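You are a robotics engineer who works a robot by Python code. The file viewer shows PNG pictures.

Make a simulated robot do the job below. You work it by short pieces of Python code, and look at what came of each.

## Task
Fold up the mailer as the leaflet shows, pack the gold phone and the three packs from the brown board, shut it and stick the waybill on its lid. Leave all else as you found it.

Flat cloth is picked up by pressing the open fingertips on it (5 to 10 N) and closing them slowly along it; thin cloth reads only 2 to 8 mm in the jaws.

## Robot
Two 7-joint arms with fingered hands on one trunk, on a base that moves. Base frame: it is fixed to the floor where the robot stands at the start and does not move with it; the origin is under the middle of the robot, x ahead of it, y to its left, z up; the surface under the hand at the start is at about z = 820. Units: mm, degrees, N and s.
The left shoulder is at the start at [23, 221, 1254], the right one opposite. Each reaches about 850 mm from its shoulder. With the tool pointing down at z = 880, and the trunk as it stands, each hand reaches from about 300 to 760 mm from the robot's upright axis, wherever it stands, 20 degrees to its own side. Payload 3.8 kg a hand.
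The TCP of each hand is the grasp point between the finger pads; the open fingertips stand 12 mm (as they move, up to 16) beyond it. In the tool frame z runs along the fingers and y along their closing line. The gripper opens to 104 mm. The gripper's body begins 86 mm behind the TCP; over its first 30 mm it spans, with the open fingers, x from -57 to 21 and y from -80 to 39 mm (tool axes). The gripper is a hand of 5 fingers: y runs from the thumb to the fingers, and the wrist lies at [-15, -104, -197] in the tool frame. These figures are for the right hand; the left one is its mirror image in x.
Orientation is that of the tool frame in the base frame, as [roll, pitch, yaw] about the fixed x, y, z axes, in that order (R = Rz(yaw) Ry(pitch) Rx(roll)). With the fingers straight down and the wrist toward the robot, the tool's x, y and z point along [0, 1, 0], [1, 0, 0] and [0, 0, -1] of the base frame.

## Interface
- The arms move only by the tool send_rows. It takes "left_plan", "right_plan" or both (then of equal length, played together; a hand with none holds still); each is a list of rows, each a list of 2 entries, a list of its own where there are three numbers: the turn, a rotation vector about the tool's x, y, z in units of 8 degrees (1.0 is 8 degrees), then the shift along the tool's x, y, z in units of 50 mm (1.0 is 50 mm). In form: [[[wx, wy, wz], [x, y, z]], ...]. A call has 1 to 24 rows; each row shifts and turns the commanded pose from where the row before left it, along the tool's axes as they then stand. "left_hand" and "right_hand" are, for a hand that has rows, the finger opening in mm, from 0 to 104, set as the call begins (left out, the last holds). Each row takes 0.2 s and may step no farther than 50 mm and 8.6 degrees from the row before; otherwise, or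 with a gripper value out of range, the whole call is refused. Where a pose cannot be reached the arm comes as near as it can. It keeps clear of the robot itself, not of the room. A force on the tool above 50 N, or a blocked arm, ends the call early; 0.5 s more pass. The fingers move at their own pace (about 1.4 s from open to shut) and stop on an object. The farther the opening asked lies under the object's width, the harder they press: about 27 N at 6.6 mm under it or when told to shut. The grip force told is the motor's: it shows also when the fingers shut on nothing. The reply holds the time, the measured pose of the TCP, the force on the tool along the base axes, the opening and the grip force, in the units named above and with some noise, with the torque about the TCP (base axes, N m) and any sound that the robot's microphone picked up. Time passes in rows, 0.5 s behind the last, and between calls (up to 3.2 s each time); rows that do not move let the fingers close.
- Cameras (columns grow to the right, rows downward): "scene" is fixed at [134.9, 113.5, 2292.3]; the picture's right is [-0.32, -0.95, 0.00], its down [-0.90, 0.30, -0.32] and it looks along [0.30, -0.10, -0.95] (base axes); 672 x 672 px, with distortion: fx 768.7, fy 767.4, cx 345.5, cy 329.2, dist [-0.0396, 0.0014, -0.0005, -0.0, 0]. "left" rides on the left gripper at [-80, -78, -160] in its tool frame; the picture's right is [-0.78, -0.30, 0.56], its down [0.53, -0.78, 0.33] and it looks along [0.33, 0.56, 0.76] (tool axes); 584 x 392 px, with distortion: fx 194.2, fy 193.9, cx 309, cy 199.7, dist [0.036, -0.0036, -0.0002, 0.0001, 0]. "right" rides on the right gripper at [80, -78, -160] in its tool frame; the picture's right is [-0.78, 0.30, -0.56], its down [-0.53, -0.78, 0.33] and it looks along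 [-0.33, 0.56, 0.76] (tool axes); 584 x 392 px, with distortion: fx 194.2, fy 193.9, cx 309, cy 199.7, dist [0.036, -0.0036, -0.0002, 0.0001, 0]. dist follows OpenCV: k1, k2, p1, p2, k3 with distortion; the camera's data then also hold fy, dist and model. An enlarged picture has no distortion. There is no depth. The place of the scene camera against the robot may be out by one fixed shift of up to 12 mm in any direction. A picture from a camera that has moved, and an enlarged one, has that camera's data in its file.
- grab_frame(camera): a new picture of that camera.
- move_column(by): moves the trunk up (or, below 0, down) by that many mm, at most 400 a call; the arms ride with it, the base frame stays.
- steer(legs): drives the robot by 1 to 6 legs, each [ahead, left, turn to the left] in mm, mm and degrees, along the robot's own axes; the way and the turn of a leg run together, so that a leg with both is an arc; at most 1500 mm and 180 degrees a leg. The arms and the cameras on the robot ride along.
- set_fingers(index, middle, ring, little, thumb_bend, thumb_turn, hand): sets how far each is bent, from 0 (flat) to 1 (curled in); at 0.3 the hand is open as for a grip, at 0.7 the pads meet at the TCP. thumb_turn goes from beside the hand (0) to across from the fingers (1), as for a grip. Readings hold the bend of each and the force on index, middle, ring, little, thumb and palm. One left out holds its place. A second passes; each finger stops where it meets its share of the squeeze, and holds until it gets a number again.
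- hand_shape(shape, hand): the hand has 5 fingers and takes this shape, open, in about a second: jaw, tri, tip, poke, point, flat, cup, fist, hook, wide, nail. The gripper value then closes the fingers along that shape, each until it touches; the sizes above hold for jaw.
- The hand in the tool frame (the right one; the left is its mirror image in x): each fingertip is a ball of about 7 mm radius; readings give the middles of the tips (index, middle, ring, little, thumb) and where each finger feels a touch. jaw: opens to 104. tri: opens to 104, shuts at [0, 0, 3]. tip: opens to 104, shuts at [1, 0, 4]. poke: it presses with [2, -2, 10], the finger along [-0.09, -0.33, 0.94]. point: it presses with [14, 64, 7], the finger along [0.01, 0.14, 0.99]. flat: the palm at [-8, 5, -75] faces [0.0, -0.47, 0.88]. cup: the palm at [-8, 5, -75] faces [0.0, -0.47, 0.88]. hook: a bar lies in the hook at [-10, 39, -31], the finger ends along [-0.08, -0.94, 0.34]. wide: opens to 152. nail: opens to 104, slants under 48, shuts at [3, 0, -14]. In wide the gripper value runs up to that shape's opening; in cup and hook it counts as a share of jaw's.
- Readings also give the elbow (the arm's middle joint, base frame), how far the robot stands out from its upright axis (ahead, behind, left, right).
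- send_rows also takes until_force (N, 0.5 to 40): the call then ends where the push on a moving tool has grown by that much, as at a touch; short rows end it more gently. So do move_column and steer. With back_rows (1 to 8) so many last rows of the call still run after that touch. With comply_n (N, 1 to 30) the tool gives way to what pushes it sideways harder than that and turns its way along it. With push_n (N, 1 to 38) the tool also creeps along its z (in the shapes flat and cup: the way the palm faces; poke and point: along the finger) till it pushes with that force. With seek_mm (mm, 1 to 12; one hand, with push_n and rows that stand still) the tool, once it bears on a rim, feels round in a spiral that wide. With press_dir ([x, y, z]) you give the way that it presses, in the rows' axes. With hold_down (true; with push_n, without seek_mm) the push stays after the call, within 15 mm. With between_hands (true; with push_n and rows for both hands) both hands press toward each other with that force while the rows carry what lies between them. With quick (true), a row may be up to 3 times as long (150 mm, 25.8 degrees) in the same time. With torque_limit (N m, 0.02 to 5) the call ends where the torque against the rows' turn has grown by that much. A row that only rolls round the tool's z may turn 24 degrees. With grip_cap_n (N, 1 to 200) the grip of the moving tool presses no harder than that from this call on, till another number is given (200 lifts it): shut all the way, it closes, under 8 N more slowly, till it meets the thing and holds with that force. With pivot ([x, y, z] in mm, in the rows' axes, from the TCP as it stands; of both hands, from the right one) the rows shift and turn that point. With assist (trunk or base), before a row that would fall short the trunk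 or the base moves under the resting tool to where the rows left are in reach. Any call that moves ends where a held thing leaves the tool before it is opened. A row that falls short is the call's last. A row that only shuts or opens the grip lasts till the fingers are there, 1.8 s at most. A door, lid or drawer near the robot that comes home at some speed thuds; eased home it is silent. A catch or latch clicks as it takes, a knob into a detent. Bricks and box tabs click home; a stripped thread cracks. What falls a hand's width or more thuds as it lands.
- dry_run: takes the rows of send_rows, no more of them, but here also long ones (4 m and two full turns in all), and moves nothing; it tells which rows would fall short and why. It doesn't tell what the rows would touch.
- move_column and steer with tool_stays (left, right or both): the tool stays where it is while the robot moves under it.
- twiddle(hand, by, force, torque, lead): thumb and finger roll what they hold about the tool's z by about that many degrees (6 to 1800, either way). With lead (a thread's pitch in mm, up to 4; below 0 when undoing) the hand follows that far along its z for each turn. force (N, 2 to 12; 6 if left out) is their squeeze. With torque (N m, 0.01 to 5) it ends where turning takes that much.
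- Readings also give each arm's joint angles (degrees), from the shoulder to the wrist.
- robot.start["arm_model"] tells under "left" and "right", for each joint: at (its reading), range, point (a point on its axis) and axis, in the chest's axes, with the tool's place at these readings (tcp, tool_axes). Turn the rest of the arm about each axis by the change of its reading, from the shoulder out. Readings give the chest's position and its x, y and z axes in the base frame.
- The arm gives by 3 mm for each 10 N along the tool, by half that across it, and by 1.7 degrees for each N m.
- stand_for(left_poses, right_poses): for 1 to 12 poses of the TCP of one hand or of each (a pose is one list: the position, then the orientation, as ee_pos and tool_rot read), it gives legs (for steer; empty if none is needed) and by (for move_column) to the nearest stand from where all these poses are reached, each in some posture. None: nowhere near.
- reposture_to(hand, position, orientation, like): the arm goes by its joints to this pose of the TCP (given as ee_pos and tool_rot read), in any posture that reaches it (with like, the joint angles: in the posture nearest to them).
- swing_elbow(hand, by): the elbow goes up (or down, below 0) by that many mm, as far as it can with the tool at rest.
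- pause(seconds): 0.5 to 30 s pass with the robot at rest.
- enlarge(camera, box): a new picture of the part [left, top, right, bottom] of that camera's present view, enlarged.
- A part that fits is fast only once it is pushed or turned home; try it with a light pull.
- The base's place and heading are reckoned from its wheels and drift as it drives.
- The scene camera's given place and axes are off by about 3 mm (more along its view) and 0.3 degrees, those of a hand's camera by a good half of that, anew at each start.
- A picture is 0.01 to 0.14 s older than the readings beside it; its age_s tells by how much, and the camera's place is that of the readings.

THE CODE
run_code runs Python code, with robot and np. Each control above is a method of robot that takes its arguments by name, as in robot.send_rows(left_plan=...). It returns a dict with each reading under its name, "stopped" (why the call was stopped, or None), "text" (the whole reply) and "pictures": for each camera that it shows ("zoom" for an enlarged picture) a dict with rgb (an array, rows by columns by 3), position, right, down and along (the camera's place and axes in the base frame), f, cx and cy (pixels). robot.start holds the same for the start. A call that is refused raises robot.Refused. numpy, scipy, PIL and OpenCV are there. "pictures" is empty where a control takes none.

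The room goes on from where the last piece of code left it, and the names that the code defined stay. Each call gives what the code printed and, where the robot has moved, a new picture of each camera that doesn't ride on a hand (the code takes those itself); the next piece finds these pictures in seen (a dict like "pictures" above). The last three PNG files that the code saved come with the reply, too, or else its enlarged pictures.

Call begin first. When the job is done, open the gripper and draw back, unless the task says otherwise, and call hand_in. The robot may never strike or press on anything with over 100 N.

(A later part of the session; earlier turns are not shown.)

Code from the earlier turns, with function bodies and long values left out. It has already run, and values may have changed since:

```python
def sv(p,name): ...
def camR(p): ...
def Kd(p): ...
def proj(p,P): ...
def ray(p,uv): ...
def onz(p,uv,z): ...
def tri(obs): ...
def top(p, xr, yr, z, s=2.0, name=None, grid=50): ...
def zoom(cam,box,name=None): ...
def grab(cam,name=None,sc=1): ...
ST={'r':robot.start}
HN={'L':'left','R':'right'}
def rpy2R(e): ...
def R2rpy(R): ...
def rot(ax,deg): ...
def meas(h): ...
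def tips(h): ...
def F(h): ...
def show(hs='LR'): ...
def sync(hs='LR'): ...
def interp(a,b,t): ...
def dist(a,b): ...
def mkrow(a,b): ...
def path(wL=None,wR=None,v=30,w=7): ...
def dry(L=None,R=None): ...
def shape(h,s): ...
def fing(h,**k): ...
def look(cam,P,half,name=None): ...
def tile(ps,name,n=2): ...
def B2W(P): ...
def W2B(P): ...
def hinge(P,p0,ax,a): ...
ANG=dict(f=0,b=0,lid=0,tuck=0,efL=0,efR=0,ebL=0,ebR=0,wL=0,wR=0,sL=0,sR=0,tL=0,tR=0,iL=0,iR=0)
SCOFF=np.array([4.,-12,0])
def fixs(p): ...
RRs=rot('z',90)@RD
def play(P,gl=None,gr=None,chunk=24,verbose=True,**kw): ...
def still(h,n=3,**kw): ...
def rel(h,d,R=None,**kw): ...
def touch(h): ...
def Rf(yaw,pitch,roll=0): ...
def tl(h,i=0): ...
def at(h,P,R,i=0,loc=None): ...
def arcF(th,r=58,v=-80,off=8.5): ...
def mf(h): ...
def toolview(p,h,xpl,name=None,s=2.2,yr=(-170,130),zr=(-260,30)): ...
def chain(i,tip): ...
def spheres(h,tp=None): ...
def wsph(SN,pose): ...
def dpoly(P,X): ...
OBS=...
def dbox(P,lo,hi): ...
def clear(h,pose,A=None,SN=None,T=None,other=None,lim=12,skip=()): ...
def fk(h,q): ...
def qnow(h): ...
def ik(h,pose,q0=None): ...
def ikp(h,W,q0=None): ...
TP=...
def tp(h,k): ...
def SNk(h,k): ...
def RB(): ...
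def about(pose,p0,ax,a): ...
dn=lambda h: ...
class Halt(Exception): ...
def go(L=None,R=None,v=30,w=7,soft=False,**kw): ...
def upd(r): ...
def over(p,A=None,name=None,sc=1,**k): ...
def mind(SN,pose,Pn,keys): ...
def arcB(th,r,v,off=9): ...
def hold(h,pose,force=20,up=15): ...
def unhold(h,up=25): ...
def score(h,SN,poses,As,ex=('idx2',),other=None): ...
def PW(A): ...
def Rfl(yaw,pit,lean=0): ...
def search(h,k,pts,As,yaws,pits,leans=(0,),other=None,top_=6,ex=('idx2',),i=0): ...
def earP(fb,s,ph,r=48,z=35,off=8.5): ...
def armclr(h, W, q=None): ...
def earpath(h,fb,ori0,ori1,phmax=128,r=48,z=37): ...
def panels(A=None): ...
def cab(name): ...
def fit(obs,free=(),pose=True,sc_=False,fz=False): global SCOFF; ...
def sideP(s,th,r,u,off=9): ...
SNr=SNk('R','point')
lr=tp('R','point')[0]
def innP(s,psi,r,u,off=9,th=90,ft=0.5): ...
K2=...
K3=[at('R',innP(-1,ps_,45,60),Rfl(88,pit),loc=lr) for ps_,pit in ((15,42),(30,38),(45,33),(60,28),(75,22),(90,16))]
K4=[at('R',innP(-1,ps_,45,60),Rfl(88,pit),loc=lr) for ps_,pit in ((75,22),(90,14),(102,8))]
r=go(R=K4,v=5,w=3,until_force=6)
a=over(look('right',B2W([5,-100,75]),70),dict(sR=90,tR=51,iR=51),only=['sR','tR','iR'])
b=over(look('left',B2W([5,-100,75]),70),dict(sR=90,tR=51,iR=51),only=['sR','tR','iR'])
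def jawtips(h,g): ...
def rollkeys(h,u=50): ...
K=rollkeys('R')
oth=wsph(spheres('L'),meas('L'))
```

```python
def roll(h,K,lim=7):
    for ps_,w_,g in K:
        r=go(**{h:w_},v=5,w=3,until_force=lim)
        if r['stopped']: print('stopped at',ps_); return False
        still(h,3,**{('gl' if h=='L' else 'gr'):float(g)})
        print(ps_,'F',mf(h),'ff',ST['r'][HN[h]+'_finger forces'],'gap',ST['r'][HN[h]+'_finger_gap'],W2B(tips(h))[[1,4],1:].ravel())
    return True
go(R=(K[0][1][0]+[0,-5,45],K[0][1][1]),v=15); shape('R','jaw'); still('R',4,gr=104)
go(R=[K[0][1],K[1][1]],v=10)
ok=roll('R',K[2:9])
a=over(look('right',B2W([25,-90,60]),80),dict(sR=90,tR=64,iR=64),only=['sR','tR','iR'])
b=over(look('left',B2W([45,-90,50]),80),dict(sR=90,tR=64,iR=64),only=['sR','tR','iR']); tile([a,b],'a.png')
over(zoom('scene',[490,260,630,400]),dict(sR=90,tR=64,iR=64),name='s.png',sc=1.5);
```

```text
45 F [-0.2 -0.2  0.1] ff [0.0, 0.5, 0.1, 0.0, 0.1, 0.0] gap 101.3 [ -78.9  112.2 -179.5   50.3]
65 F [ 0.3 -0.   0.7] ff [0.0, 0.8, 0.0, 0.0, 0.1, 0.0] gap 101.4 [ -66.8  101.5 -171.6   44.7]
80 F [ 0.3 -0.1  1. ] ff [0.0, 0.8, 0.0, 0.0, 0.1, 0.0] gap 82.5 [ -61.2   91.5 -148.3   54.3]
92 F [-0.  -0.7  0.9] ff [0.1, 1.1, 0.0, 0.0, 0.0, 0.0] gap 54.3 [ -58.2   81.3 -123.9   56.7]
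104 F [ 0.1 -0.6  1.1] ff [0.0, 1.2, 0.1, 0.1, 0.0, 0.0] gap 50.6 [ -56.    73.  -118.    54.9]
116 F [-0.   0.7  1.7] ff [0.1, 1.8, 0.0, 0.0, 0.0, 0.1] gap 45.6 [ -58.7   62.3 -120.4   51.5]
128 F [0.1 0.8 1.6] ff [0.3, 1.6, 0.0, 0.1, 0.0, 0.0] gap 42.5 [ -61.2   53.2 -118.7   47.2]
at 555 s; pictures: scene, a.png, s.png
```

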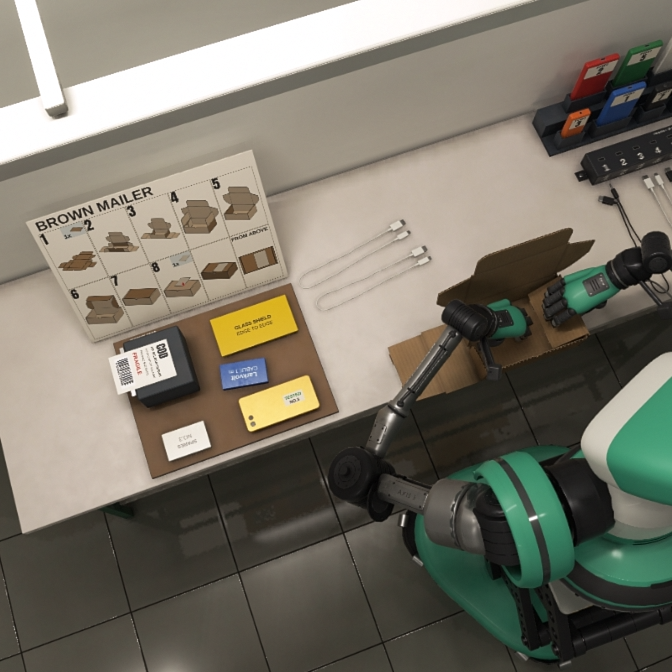

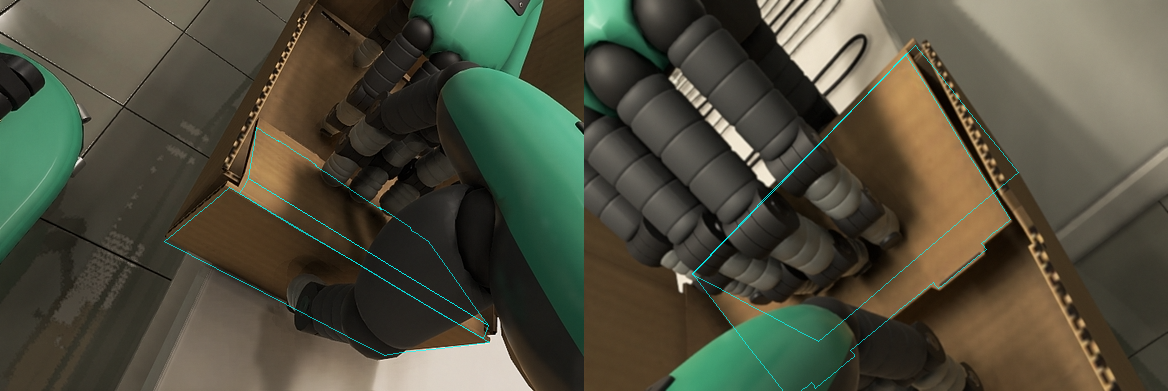

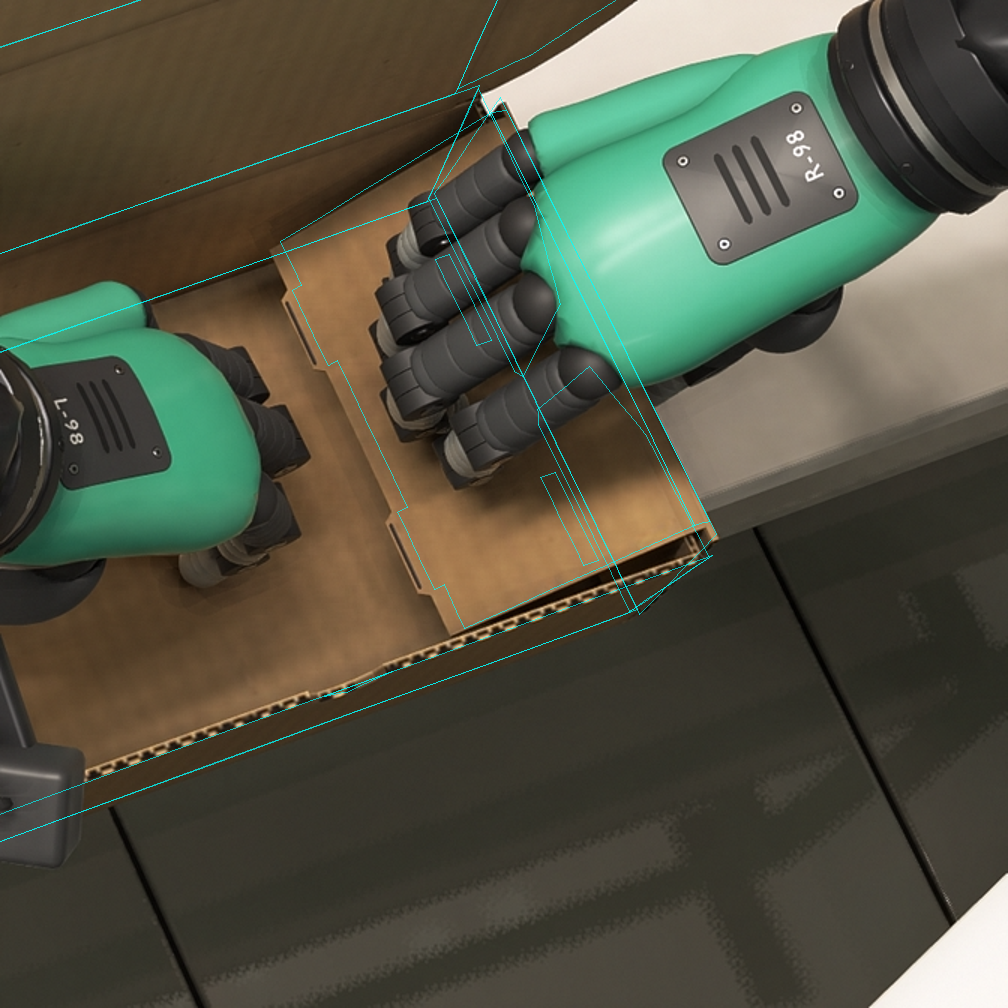

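```python
ok=roll('R',K[9:],lim=9)
print([l for l in ST['r']['text'].split('\n') if 'sound' in l or 'click' in l])
b=over(look('left',B2W([45,-95,25]),70),dict(sR=90,tR=86,iR=86),only=['sR','tR','iR'],name='l.png',sc=2)
over(zoom('scene',[490,260,630,400]),name='s.png',sc=1.5,only=[]);
```

```text
140 F [0.1 0.6 1. ] ff [1.3, 0.7, 0.3, 0.0, 2.9, 0.1] gap 33.6 [ -68.8   45.5 -114.8   43.9]
  >> stopped in row 2 (right hand): the held thing left the tool; the commanded pose is now the measured one
L p [ 482.7 -338.6  834.9] rpy [179.9  -0.2   2. ] F [ 1.1 -1.5 19. ] gap 60.7 ff [2.2, 5.1, 0.1, 0.0, 11.2, 0.1] q [45, 41, -47, 118, 74, -75, -31]
R p [ 478.2 -475.5  864.9] rpy [ 179.5    0.5 -178.4] F [0.  1.4 0.8] gap 38.1 ff [0.6, 1.1, 0.1, 0.0, 0.0, 0.1] q [46, 52, -42, 121, 88, -76, -39]
Traceback (most recent call last):
  File "code78", line 2, in <module>
    ok=roll('R',K[9:],lim=9)
  File "code77", line 4, in roll
    r=go(**{h:w_},v=5,w=3,until_force=lim)
  File "code30", line 9, in go
    show(); raise Halt('move halted')
            ^^^^^^^^^^^^^^^^^^^^^^^^^
Halt: move halted
at 558 s; pictures: scene
```

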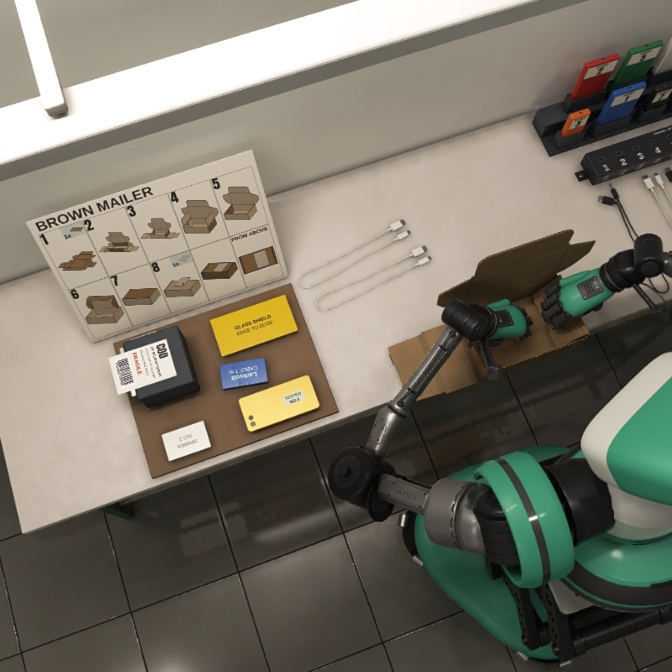

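```python
def roll(h,K,lim=7):
    for ps_,w_,g in K:
        for t in range(3):
            r=go(**{h:w_},v=5,w=3,until_force=lim,soft=True)
            if not r['halt']: break
            if 'left the tool' not in r['text']: print('stopped at',ps_); return False
        still(h,3,**{('gl' if h=='L' else 'gr'):float(g)})
        print(ps_,'F',mf(h),'ff',ST['r'][HN[h]+'_finger forces'],'gap',ST['r'][HN[h]+'_finger_gap'],W2B(tips(h))[[1,4],1:].ravel())
    return True
ok=roll('R',K[10:],lim=9)
b=over(look('left',B2W([45,-95,25]),70),dict(sR=90,tR=86,iR=86),only=['sR','tR','iR'],name='l.png',sc=2)
over(zoom('scene',[490,260,630,400]),name='s.png',sc=1.5,only=[]);
```

```text
152 F [0.  0.6 0.4] ff [2.0, 0.6, 0.0, 0.0, 6.0, 0.1] gap 26.9 [ -75.4   38.5 -112.8   39.4]
  >> stopped in row 2 (right hand): the held thing left the tool; the commanded pose is now the measured one
163 F [-0.2  1.4  0.5] ff [2.3, 0.2, 0.6, 0.0, 1.2, 0.0] gap 22.7 [ -79.5   33.1 -114.3   35. ]
172 F [-0.1  4.6  5. ] ff [11.6, 4.5, 3.2, 0.0, 14.7, 0.0] gap 18.9 [ -83.1   32.6 -113.    36.1]
at 566 s; pictures: scene, l.png, s.png
```

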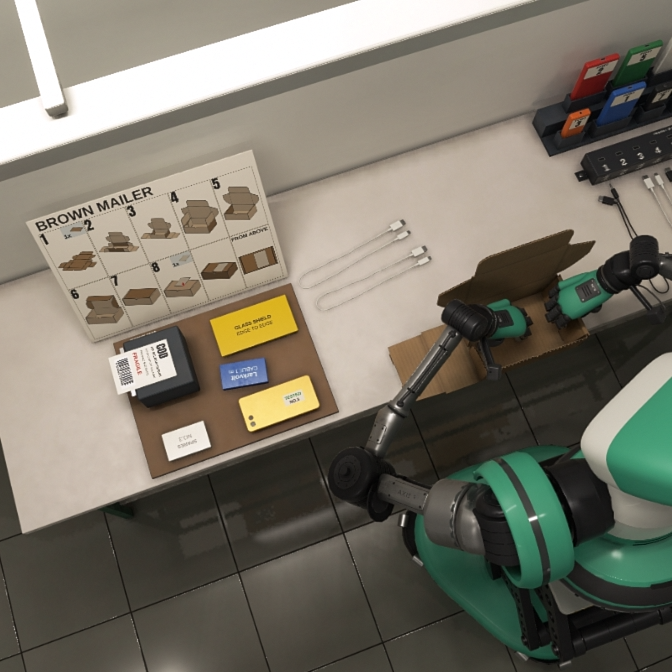

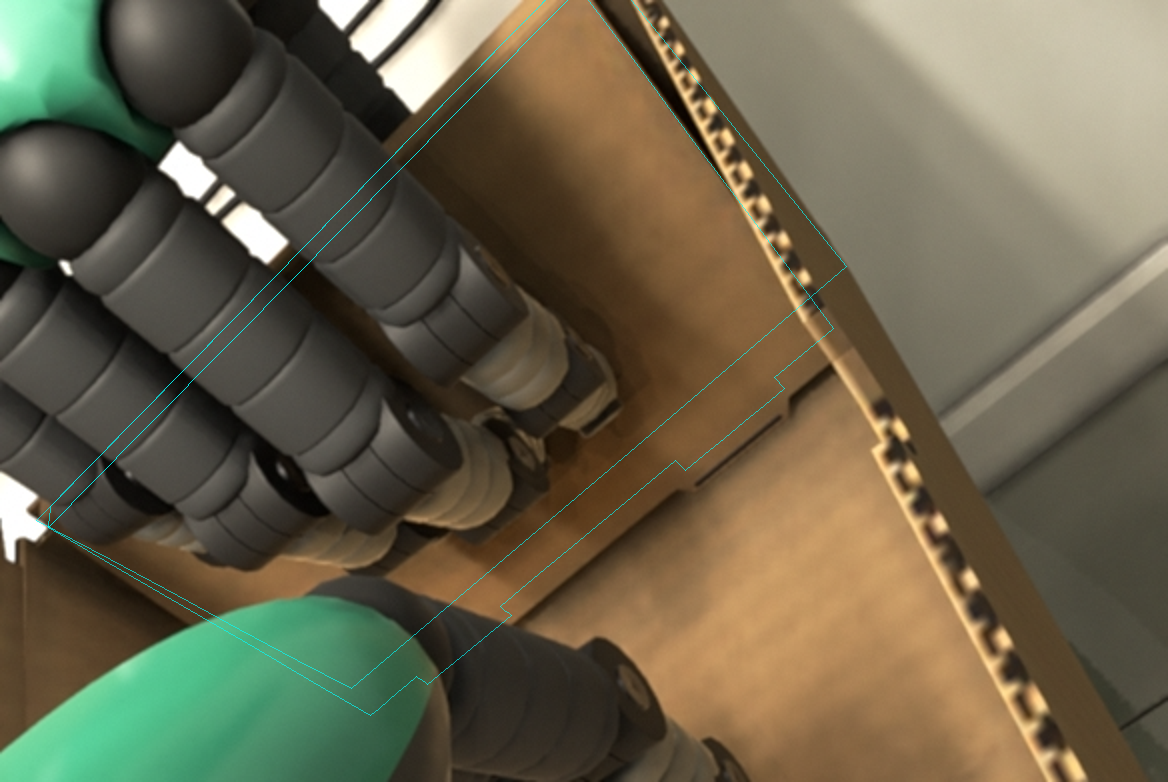

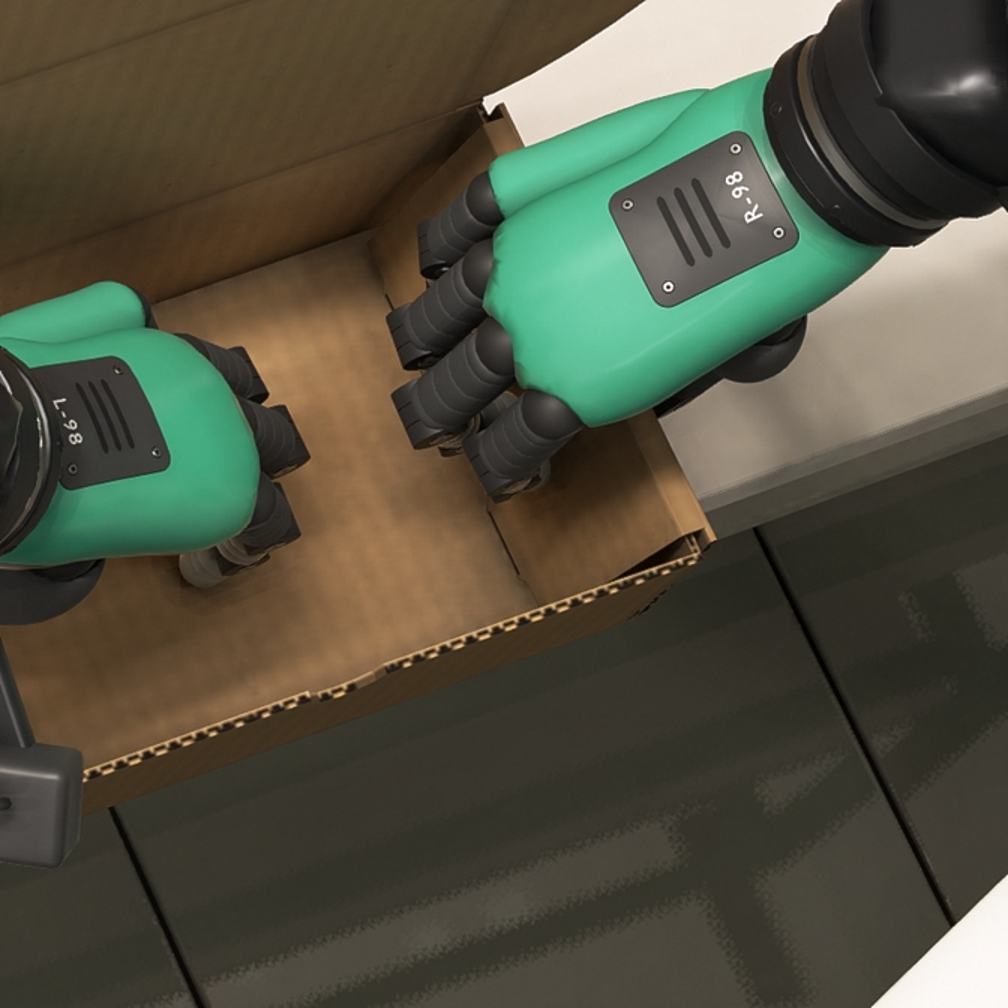

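```python
a=look('left',B2W([28,-85,3]),22); b=look('scene',B2W([28,-85,3])-SCOFF,45)
tile([a,b],'a.png'); show()
print(touch('R'))
```

```text
L p [ 482.8 -338.4  834.9] rpy [179.8  -0.2   2. ] F [-0.2 -0.7 18.6] gap 60.9 ff [1.5, 5.6, 0.1, 0.1, 11.8, 0.0] q [45, 41, -47, 118, 74, -75, -31]
R p [ 477.9 -480.8  858.8] rpy [-175.9    0.3 -178.2] F [-0.2  4.9  5.9] gap 18.9 ff [11.6, 4.5, 3.2, 0.0, 14.7, 0.0] q [48, 52, -44, 121, 85, -79, -37]
[[6.1, 11.5, 4.6], [-11.2, 12.3, 4.1], [-27.5, 10.5, 2.1], None, [1.3, -8.7, 1.5]]
at 566 s; pictures: a.png
```

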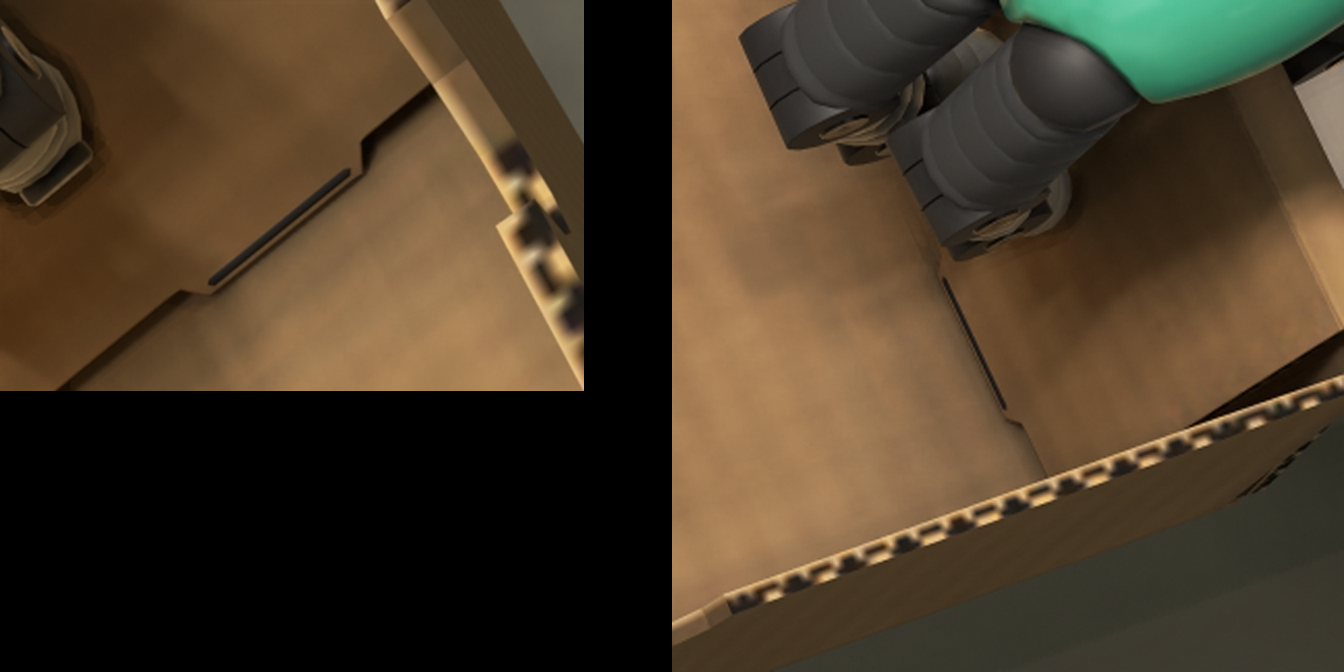

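```python
Rq=Rfl(90,0)
go(R=(B2W([52,-97,35]),Rq),v=3,gr=34,soft=True); still('R',2,gr=34)
go(R=(B2W([52,-96.5,22]),Rq),v=3,until_force=9,soft=True); show('R'); print(W2B(tips('R')))
r=still('R',8,gr=0,comply_n=3); show(); print(W2B(tips('R')), r['text'][-300:])
a=look('left',B2W([28,-90,3]),25); b=look('scene',B2W([28,-90,3])-SCOFF,45)
tile([a,b],'a.png')
```

```text
R p [ 479.2 -477.9  845.3] rpy [-179.8    0.  -178.6] F [-0.3  0.9  1.1] gap 35.9 ff [0.2, 0.4, 0.1, 0.0, 0.1, 0.0] q [44, 52, -43, 120, 86, -75, -41]
[[  45.2  -72.8   20. ]
 [  62.9  -72.5   19. ]
 [  78.6  -73.2   22.6]
 [  93.8  -70.    34.6]
 [  50.4 -121.2   20. ]]
  >> heard: click, click
L p [ 483.2 -338.3  834.8] rpy [179.8  -0.1   2. ] F [-0.5  2.2 18.5] gap 61.4 ff [3.9, 4.3, 0.0, 0.0, 10.6, 0.0] q [44, 41, -47, 118, 74, -75, -31]
R p [ 479.8 -484.   842.4] rpy [ 179.9    0.1 -178.2] F [-0.3 -3.8  0.1] gap 14.5 ff [12.3, 2.6, 1.2, 0.1, 20.2, 0.1] q [44, 53, -43, 120, 87, -74, -43]
[[  44.1  -90.1   16.6]
 [  62.1  -88.8   18.4]
 [  79.4  -89.1   21. ]
 [  94.3  -87.6   32.5]
 [  50.  -108.7   19.7]] 60.0]
trunk travel left (down, up): [-209.0, 247.0]
robot x, y, heading: [87.2, -375.8, 0.1]
stands out: [460.0, 363.0, 470.0, 522.0]
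chest position: [106.4, -376.1, 1135.6]
chest axes: [[0.9872, -0.0004, -0.1594], [0.0006, 1.0, 0.0007], [0.1594, -0.0008, 0.9872]]
heard: click, click
stops so far: 1
at 572 s; pictures: scene, a.png
```

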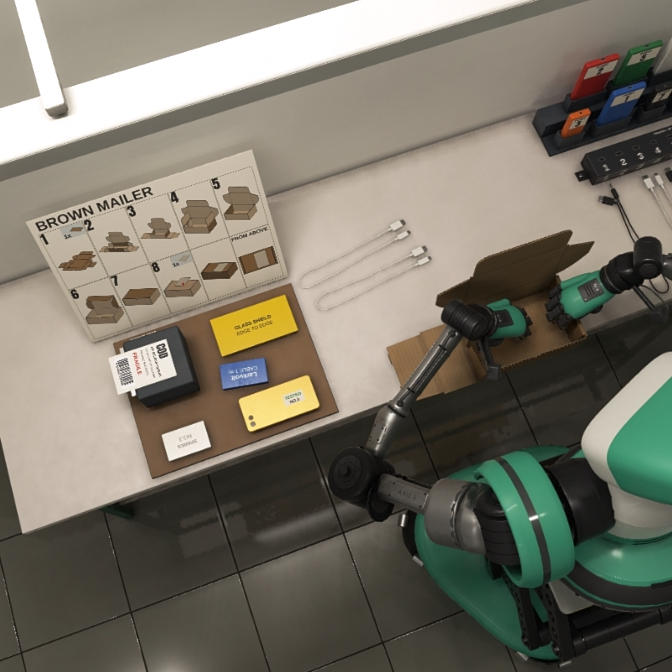

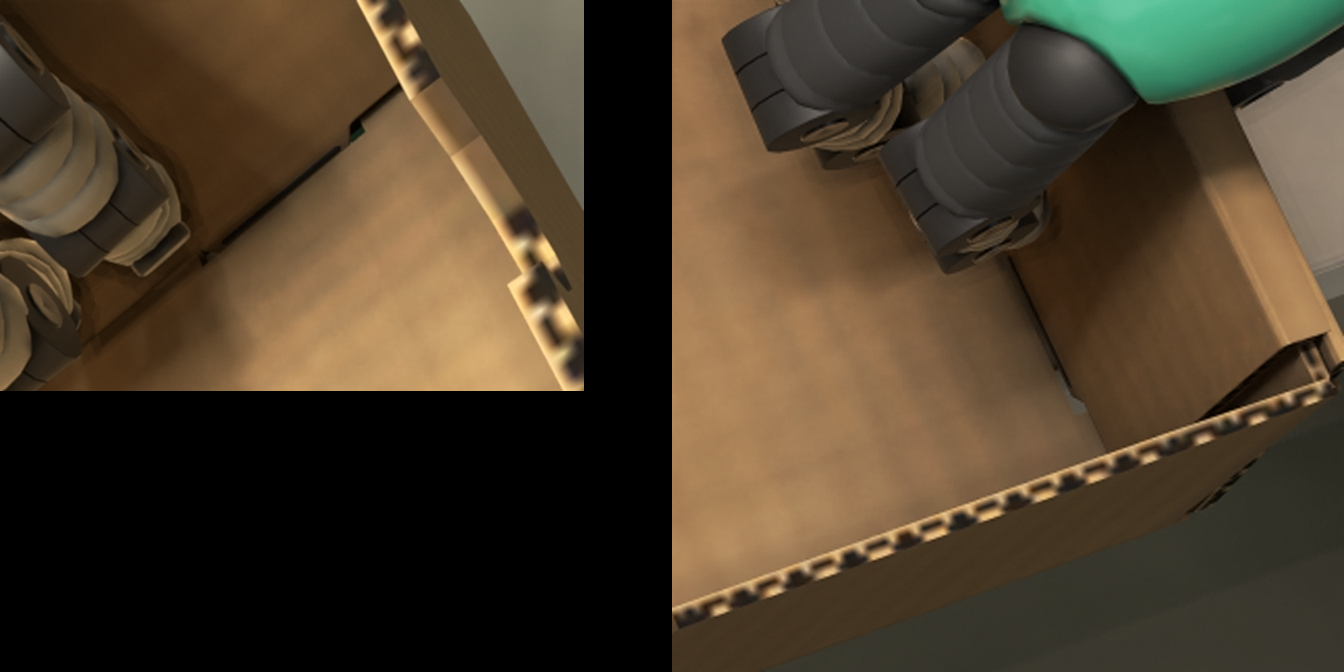

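```python
ANG.update(sR=90,tR=90,iR=90,f=87,b=86)
still('R',4,gr=36); rel('R',[0,0,85],v=10)
unhold('L',20); rel('L',[0,0,80],v=15)
go(L=(B2W([55,200,120]),Rfl(-90,10)),R=(B2W([50,-170,120]),Rfl(90,0)),v=20)
over(zoom('scene',[380,210,630,440]),name='s.png',sc=1.5); over(grab('right'),name='r.png',sc=2); over(grab('left'),name='l.png',sc=2);
```

```text
>> heard: click, click
at 582 s; pictures: scene, s.png, r.png, l.png
```

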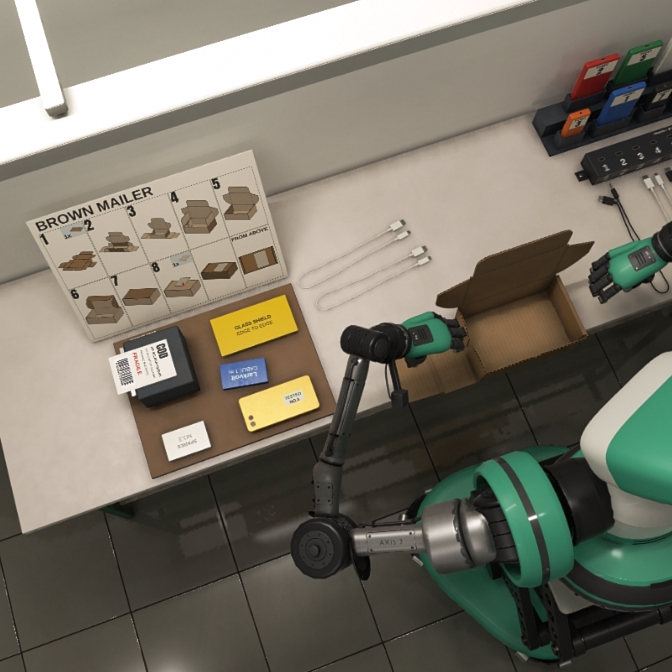

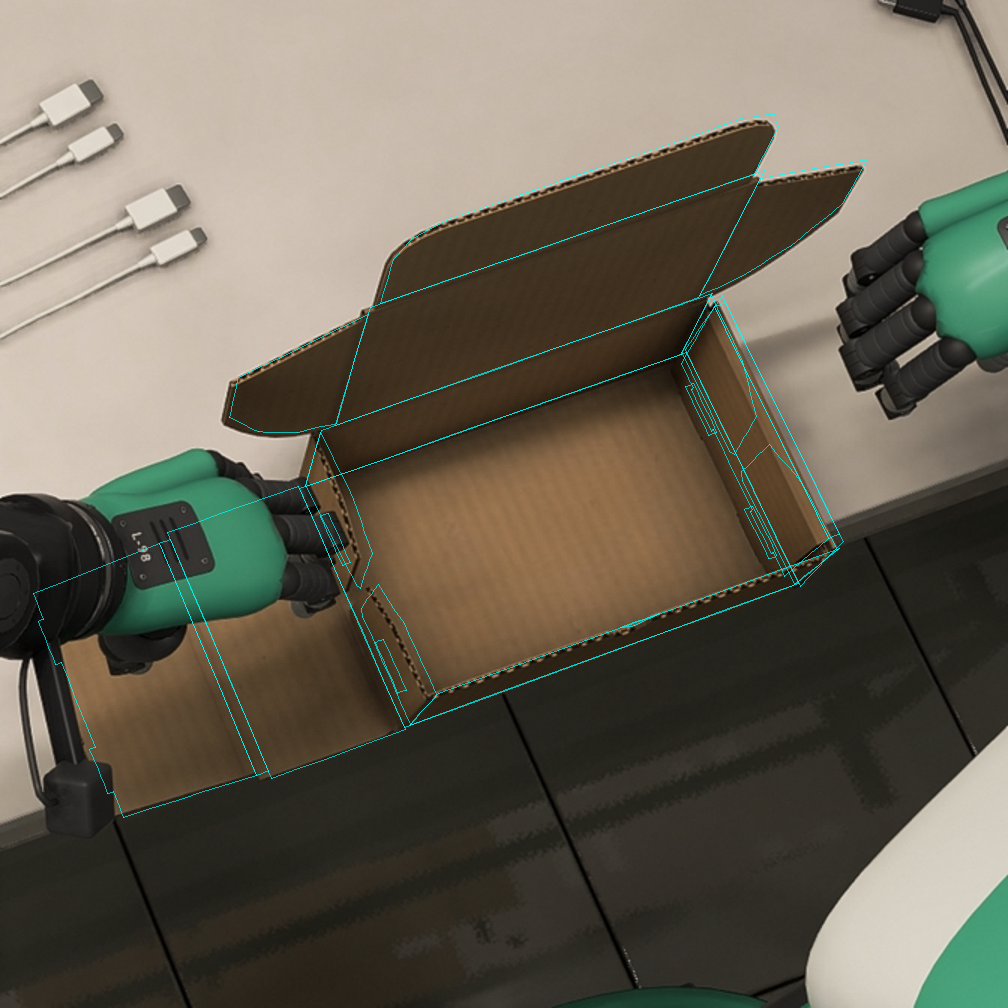

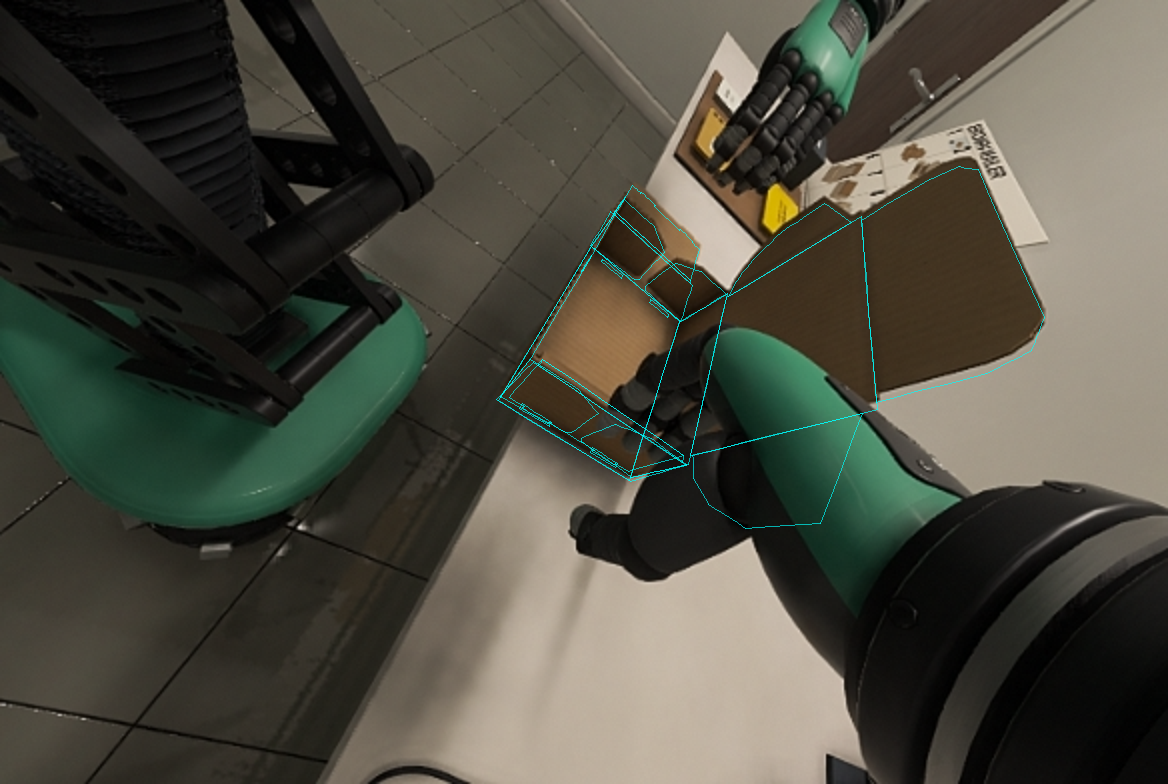

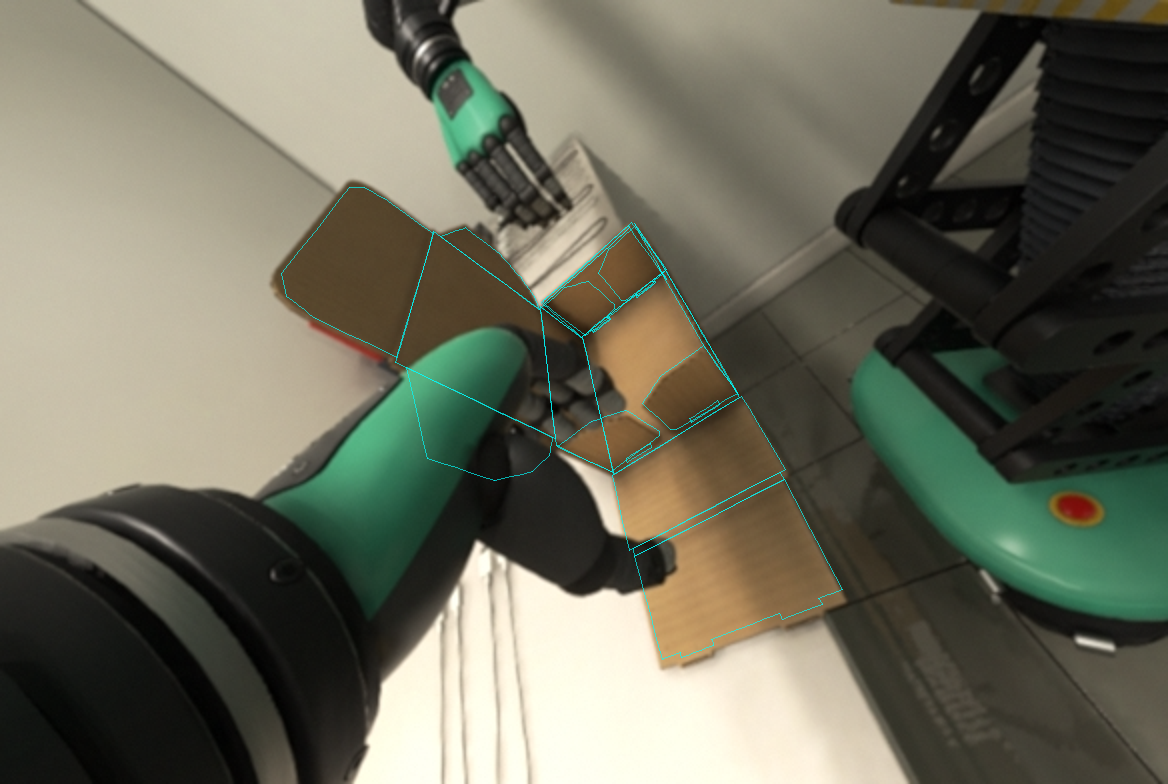

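```python
a=look('scene',B2W([66,-100,25])-SCOFF,85,'a.png'); b=look('left',B2W([66,-100,15]),60,'b.png')
fit({'s':[('iL',1,118,818),('sL',1,267,779),('wL',4,230,381),('wR',4,863,168),('lid',1,362,312),('lid',2,758,178),('sL',0,403,728),('sR',1,840,542),('efL',3,367,586),('ebL',3,358,556)],
     'l':[('iL',1,846,598),('iL',10,661,668)],'r':[('wL',4,825,196),('lid',2,877,398)]},free=('b','efL','ebL'))
```

```text
o [ 426.1 -379.1  822.5] yaw 1.83 SCOFF [  3. -13.   0.] {'b': 86.9, 'efL': 87.5, 'ebL': 89.1} res [0.9 1.6 1.8 1.4 1.5 0.6 2.8 2.  0.3 1.4 0.6 1.4 3.  2.1]
at 582 s; pictures: a.png, b.png
```

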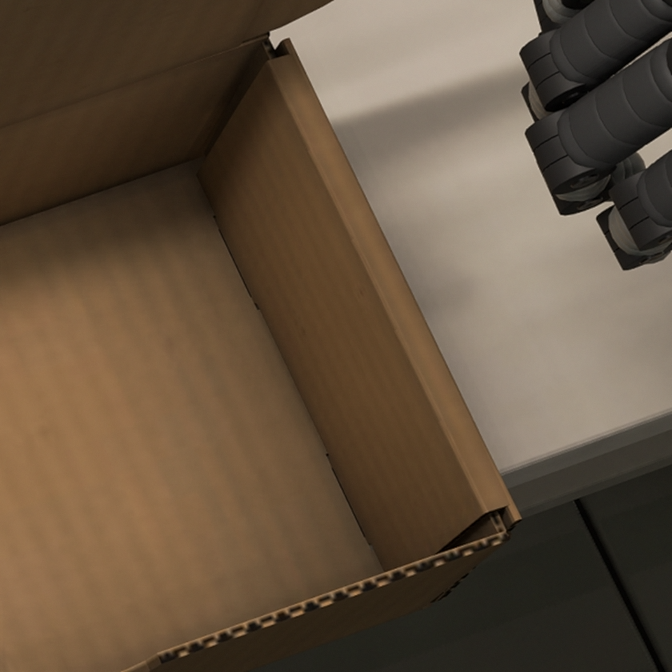

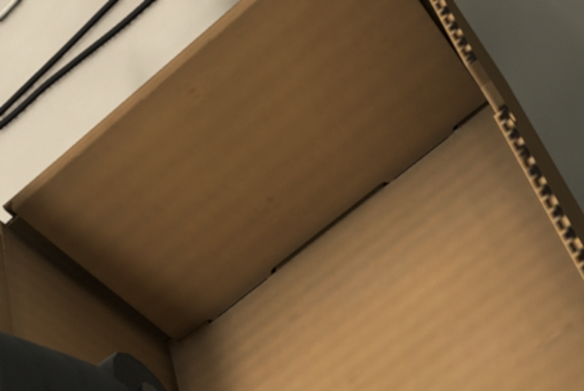

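```python
still('R',4,gr=60)
go(R=[(B2W([60,-42,110]),RB()@RRs),(B2W([60,-42,35]),RB()@RRs)],v=15)
hold('R',(B2W([60,-42,12]),RB()@RRs),18,up=10)
go(L=(B2W([30,300,110]),Rfl(-80,25)),v=20); shape('L','point')
OBS['table']=([440,-1200,780],[960,600,819.5])
SNl=SNk('L','point'); ll=tp('L','point')[0]
KS=[(-4,112,11,25,50,12),(6,112,11,25,50,12),(15,112,14,25,50,12),(25,114,20,35,50,11),(35,116,28,50,50,11),(45,118,38,65,48,10),(55,118,48,78,46,9),(70,118,55,85,43,9),(80,118,58,86,43,9),(90,118,60,86,43,9)]
KF=[at('L',sideP(1,th,r_,u,off),Rfl(-yaw,pit),loc=ll) for th,r_,u,yaw,pit,off in KS]
for k,w_ in zip(KS,KF): print(k[0],clear('L',w_,dict(sL=max(0,k[0])),SNl,lim=25))
W0=[at('L',B2W([0,260,75]),Rfl(-60,40),loc=ll),at('L',B2W([-35,240,50]),Rfl(-35,48),loc=ll),at('L',B2W([-25,228,-20]),Rfl(-25,50),loc=ll)]
for w_ in W0: print(clear('L',w_,None,SNl,lim=20))
print(dry(L=W0+KF)); print(armclr('L',W0+KF))
```

```text
>> stopped in row 6 (right hand): the force on the tool changed by as much as was asked; the commanded pose now lies on the row's line, as far along as the tool got
R p [ 488.7 -418.1  834. ] rpy [ 179.9    0.2 -178.2] F [ 0.2  0.1 17.4] gap 60.3 ff [5.9, 3.4, 0.0, 0.0, 8.7, 0.0] q [48, 42, -50, 116, 79, -75, -36]
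[[ 55.5  -4.    6.8]
 [ 72.8  -5.2   7.5]
 [ 61.7 -78.3   8. ]]
-4 table:2.7(idx2) iL:3.9(idx1)
6 iL:-1.6(idx2) table:3.1(idx2)
15 iL:-2.4(idx1) table:14.3(idx2)
25 iL:-2.6(idx1)
35 iL:1.9(idx1)
45 iL:1.8(idx2)
55 iL:0.8(idx2)
70 iL:0.8(idx2)
80 iL:0.8(idx2)
90 iL:0.8(idx2)



every row is in reach
left fingertips at the last pose, as now bent (base frame): [[481.0, -263.0, 943.0], [496.0, -172.0, 929.0], [510.0, -164.0, 933.0], [523.0, -161.0, 934.0], [472.0, -223.0, 939.0]]
[135, 219, 228, 191, 191, 189, 161, 111, 69, 66, 95, 100, 103]
at 596 s; pictures: scene
```

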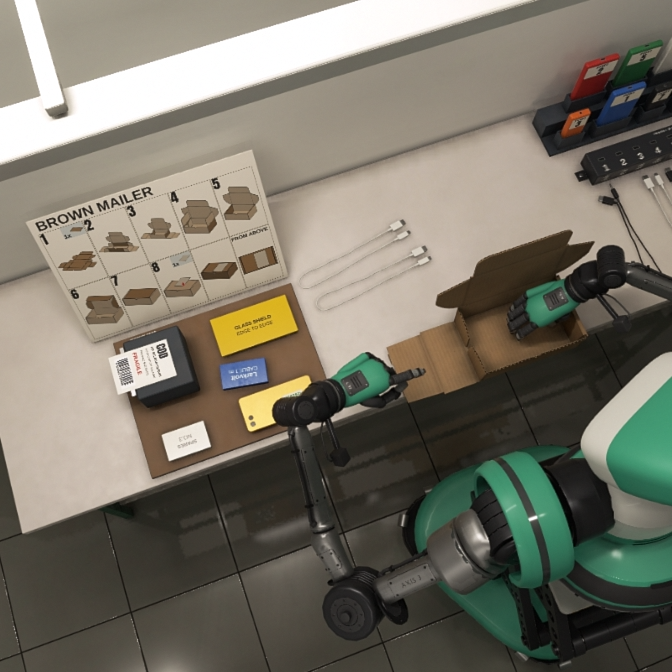

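```python
go(L=W0,v=20); r=go(L=KF[0],v=5,until_force=3); print(W2B(tips('L')[0]))
if not r['stopped']: r=go(L=KF[1:6],v=5,w=3,until_force=5)
still('L',3); print(mf('L'),ST['r']['left_finger forces'],W2B(tips('L')[0]))
a=over(zoom('scene',[380,210,630,440]),dict(sL=45))
if not r['stopped']: r=go(L=KF[6:],v=6,w=3,until_force=5)
still('L',3); print(mf('L'),ST['r']['left_finger forces'],W2B(tips('L')[0]))
b=over(zoom('scene',[380,210,630,440]),dict(sL=90)); tile([a,b],'s.png')
```

```text
[  9.9 218.1 -20.7]
[-0.1  0.5 -0.8] [0.8, 0.0, 0.0, 0.1, 0.0, 0.1] [ 36.4 195.8  76.1]
[-0.1  0.7  0.1] [0.5, 0.1, 0.0, 0.0, 0.1, 0.0] [ 57.2 114.  118.5]
at 615 s; pictures: scene, s.png
```

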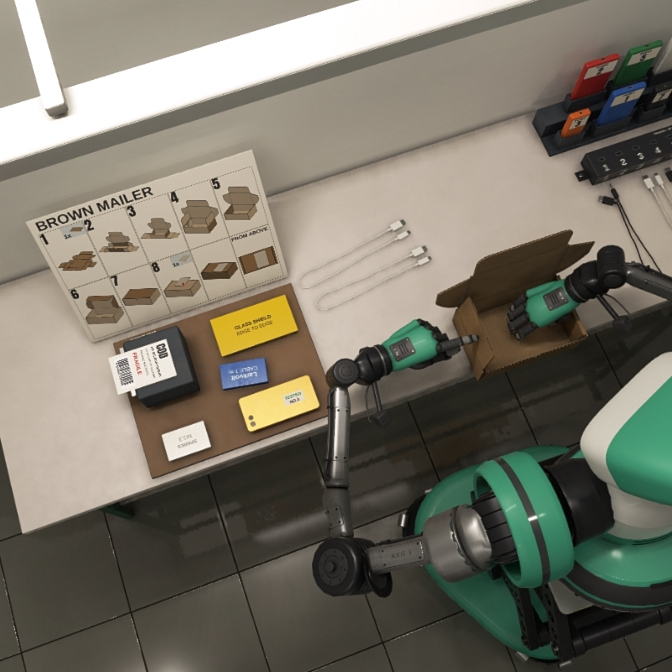

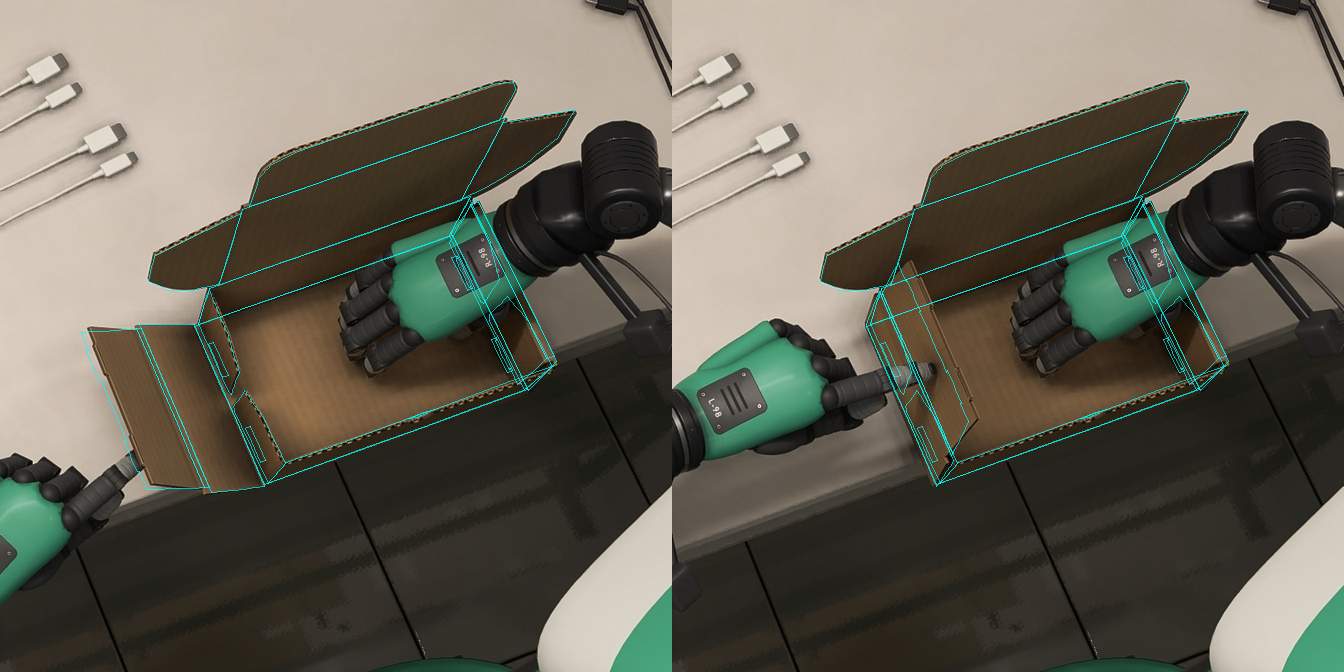

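```python
K3=[at('L',innP(1,ps_,45,60),Rfl(-88,pit),loc=ll) for ps_,pit in ((15,42),(30,38),(45,33),(60,28),(75,22),(90,14),(102,8))]
r=go(L=K3,v=5,w=3,until_force=6); still('L',3); print(mf('L'),ST['r']['left_finger forces'],W2B(tips('L')[0]))
a=over(zoom('scene',[420,260,600,420]),dict(sL=90,tL=51,iL=51))
assert not r['stopped']
go(L=[at('L',B2W([60,62,95]),Rfl(-88,12),loc=ll),at('L',B2W([60,80,120]),Rfl(-88,15),loc=ll),at('L',B2W([60,95,160]),Rfl(-88,20),loc=ll)],v=8)
K=rollkeys('L')
go(L=(K[0][1][0]+[0,5,45],K[0][1][1]),v=15); shape('L','jaw'); still('L',4,gl=104)
b=over(zoom('scene',[420,260,600,420]),dict(sL=66,tL=28,iL=28)); tile([a,b],'s.png')
print(dry(L=[k[1] for k in K]))
over(grab('right'),dict(sL=66,tL=28,iL=28),name='r.png',sc=2);
```

```text
[-0.5 -0.4  1.8] [1.4, 0.1, 0.0, 0.1, 0.0, 0.1] [57.7 57.9 71.7]
every row is in reach
left fingertips at the last pose, as now bent (base frame): [[467.0, -330.0, 847.0], [484.0, -334.0, 846.0], [501.0, -335.0, 850.0], [516.0, -333.0, 869.0], [470.0, -217.0, 858.0]]
at 626 s; pictures: scene, s.png, r.png
```

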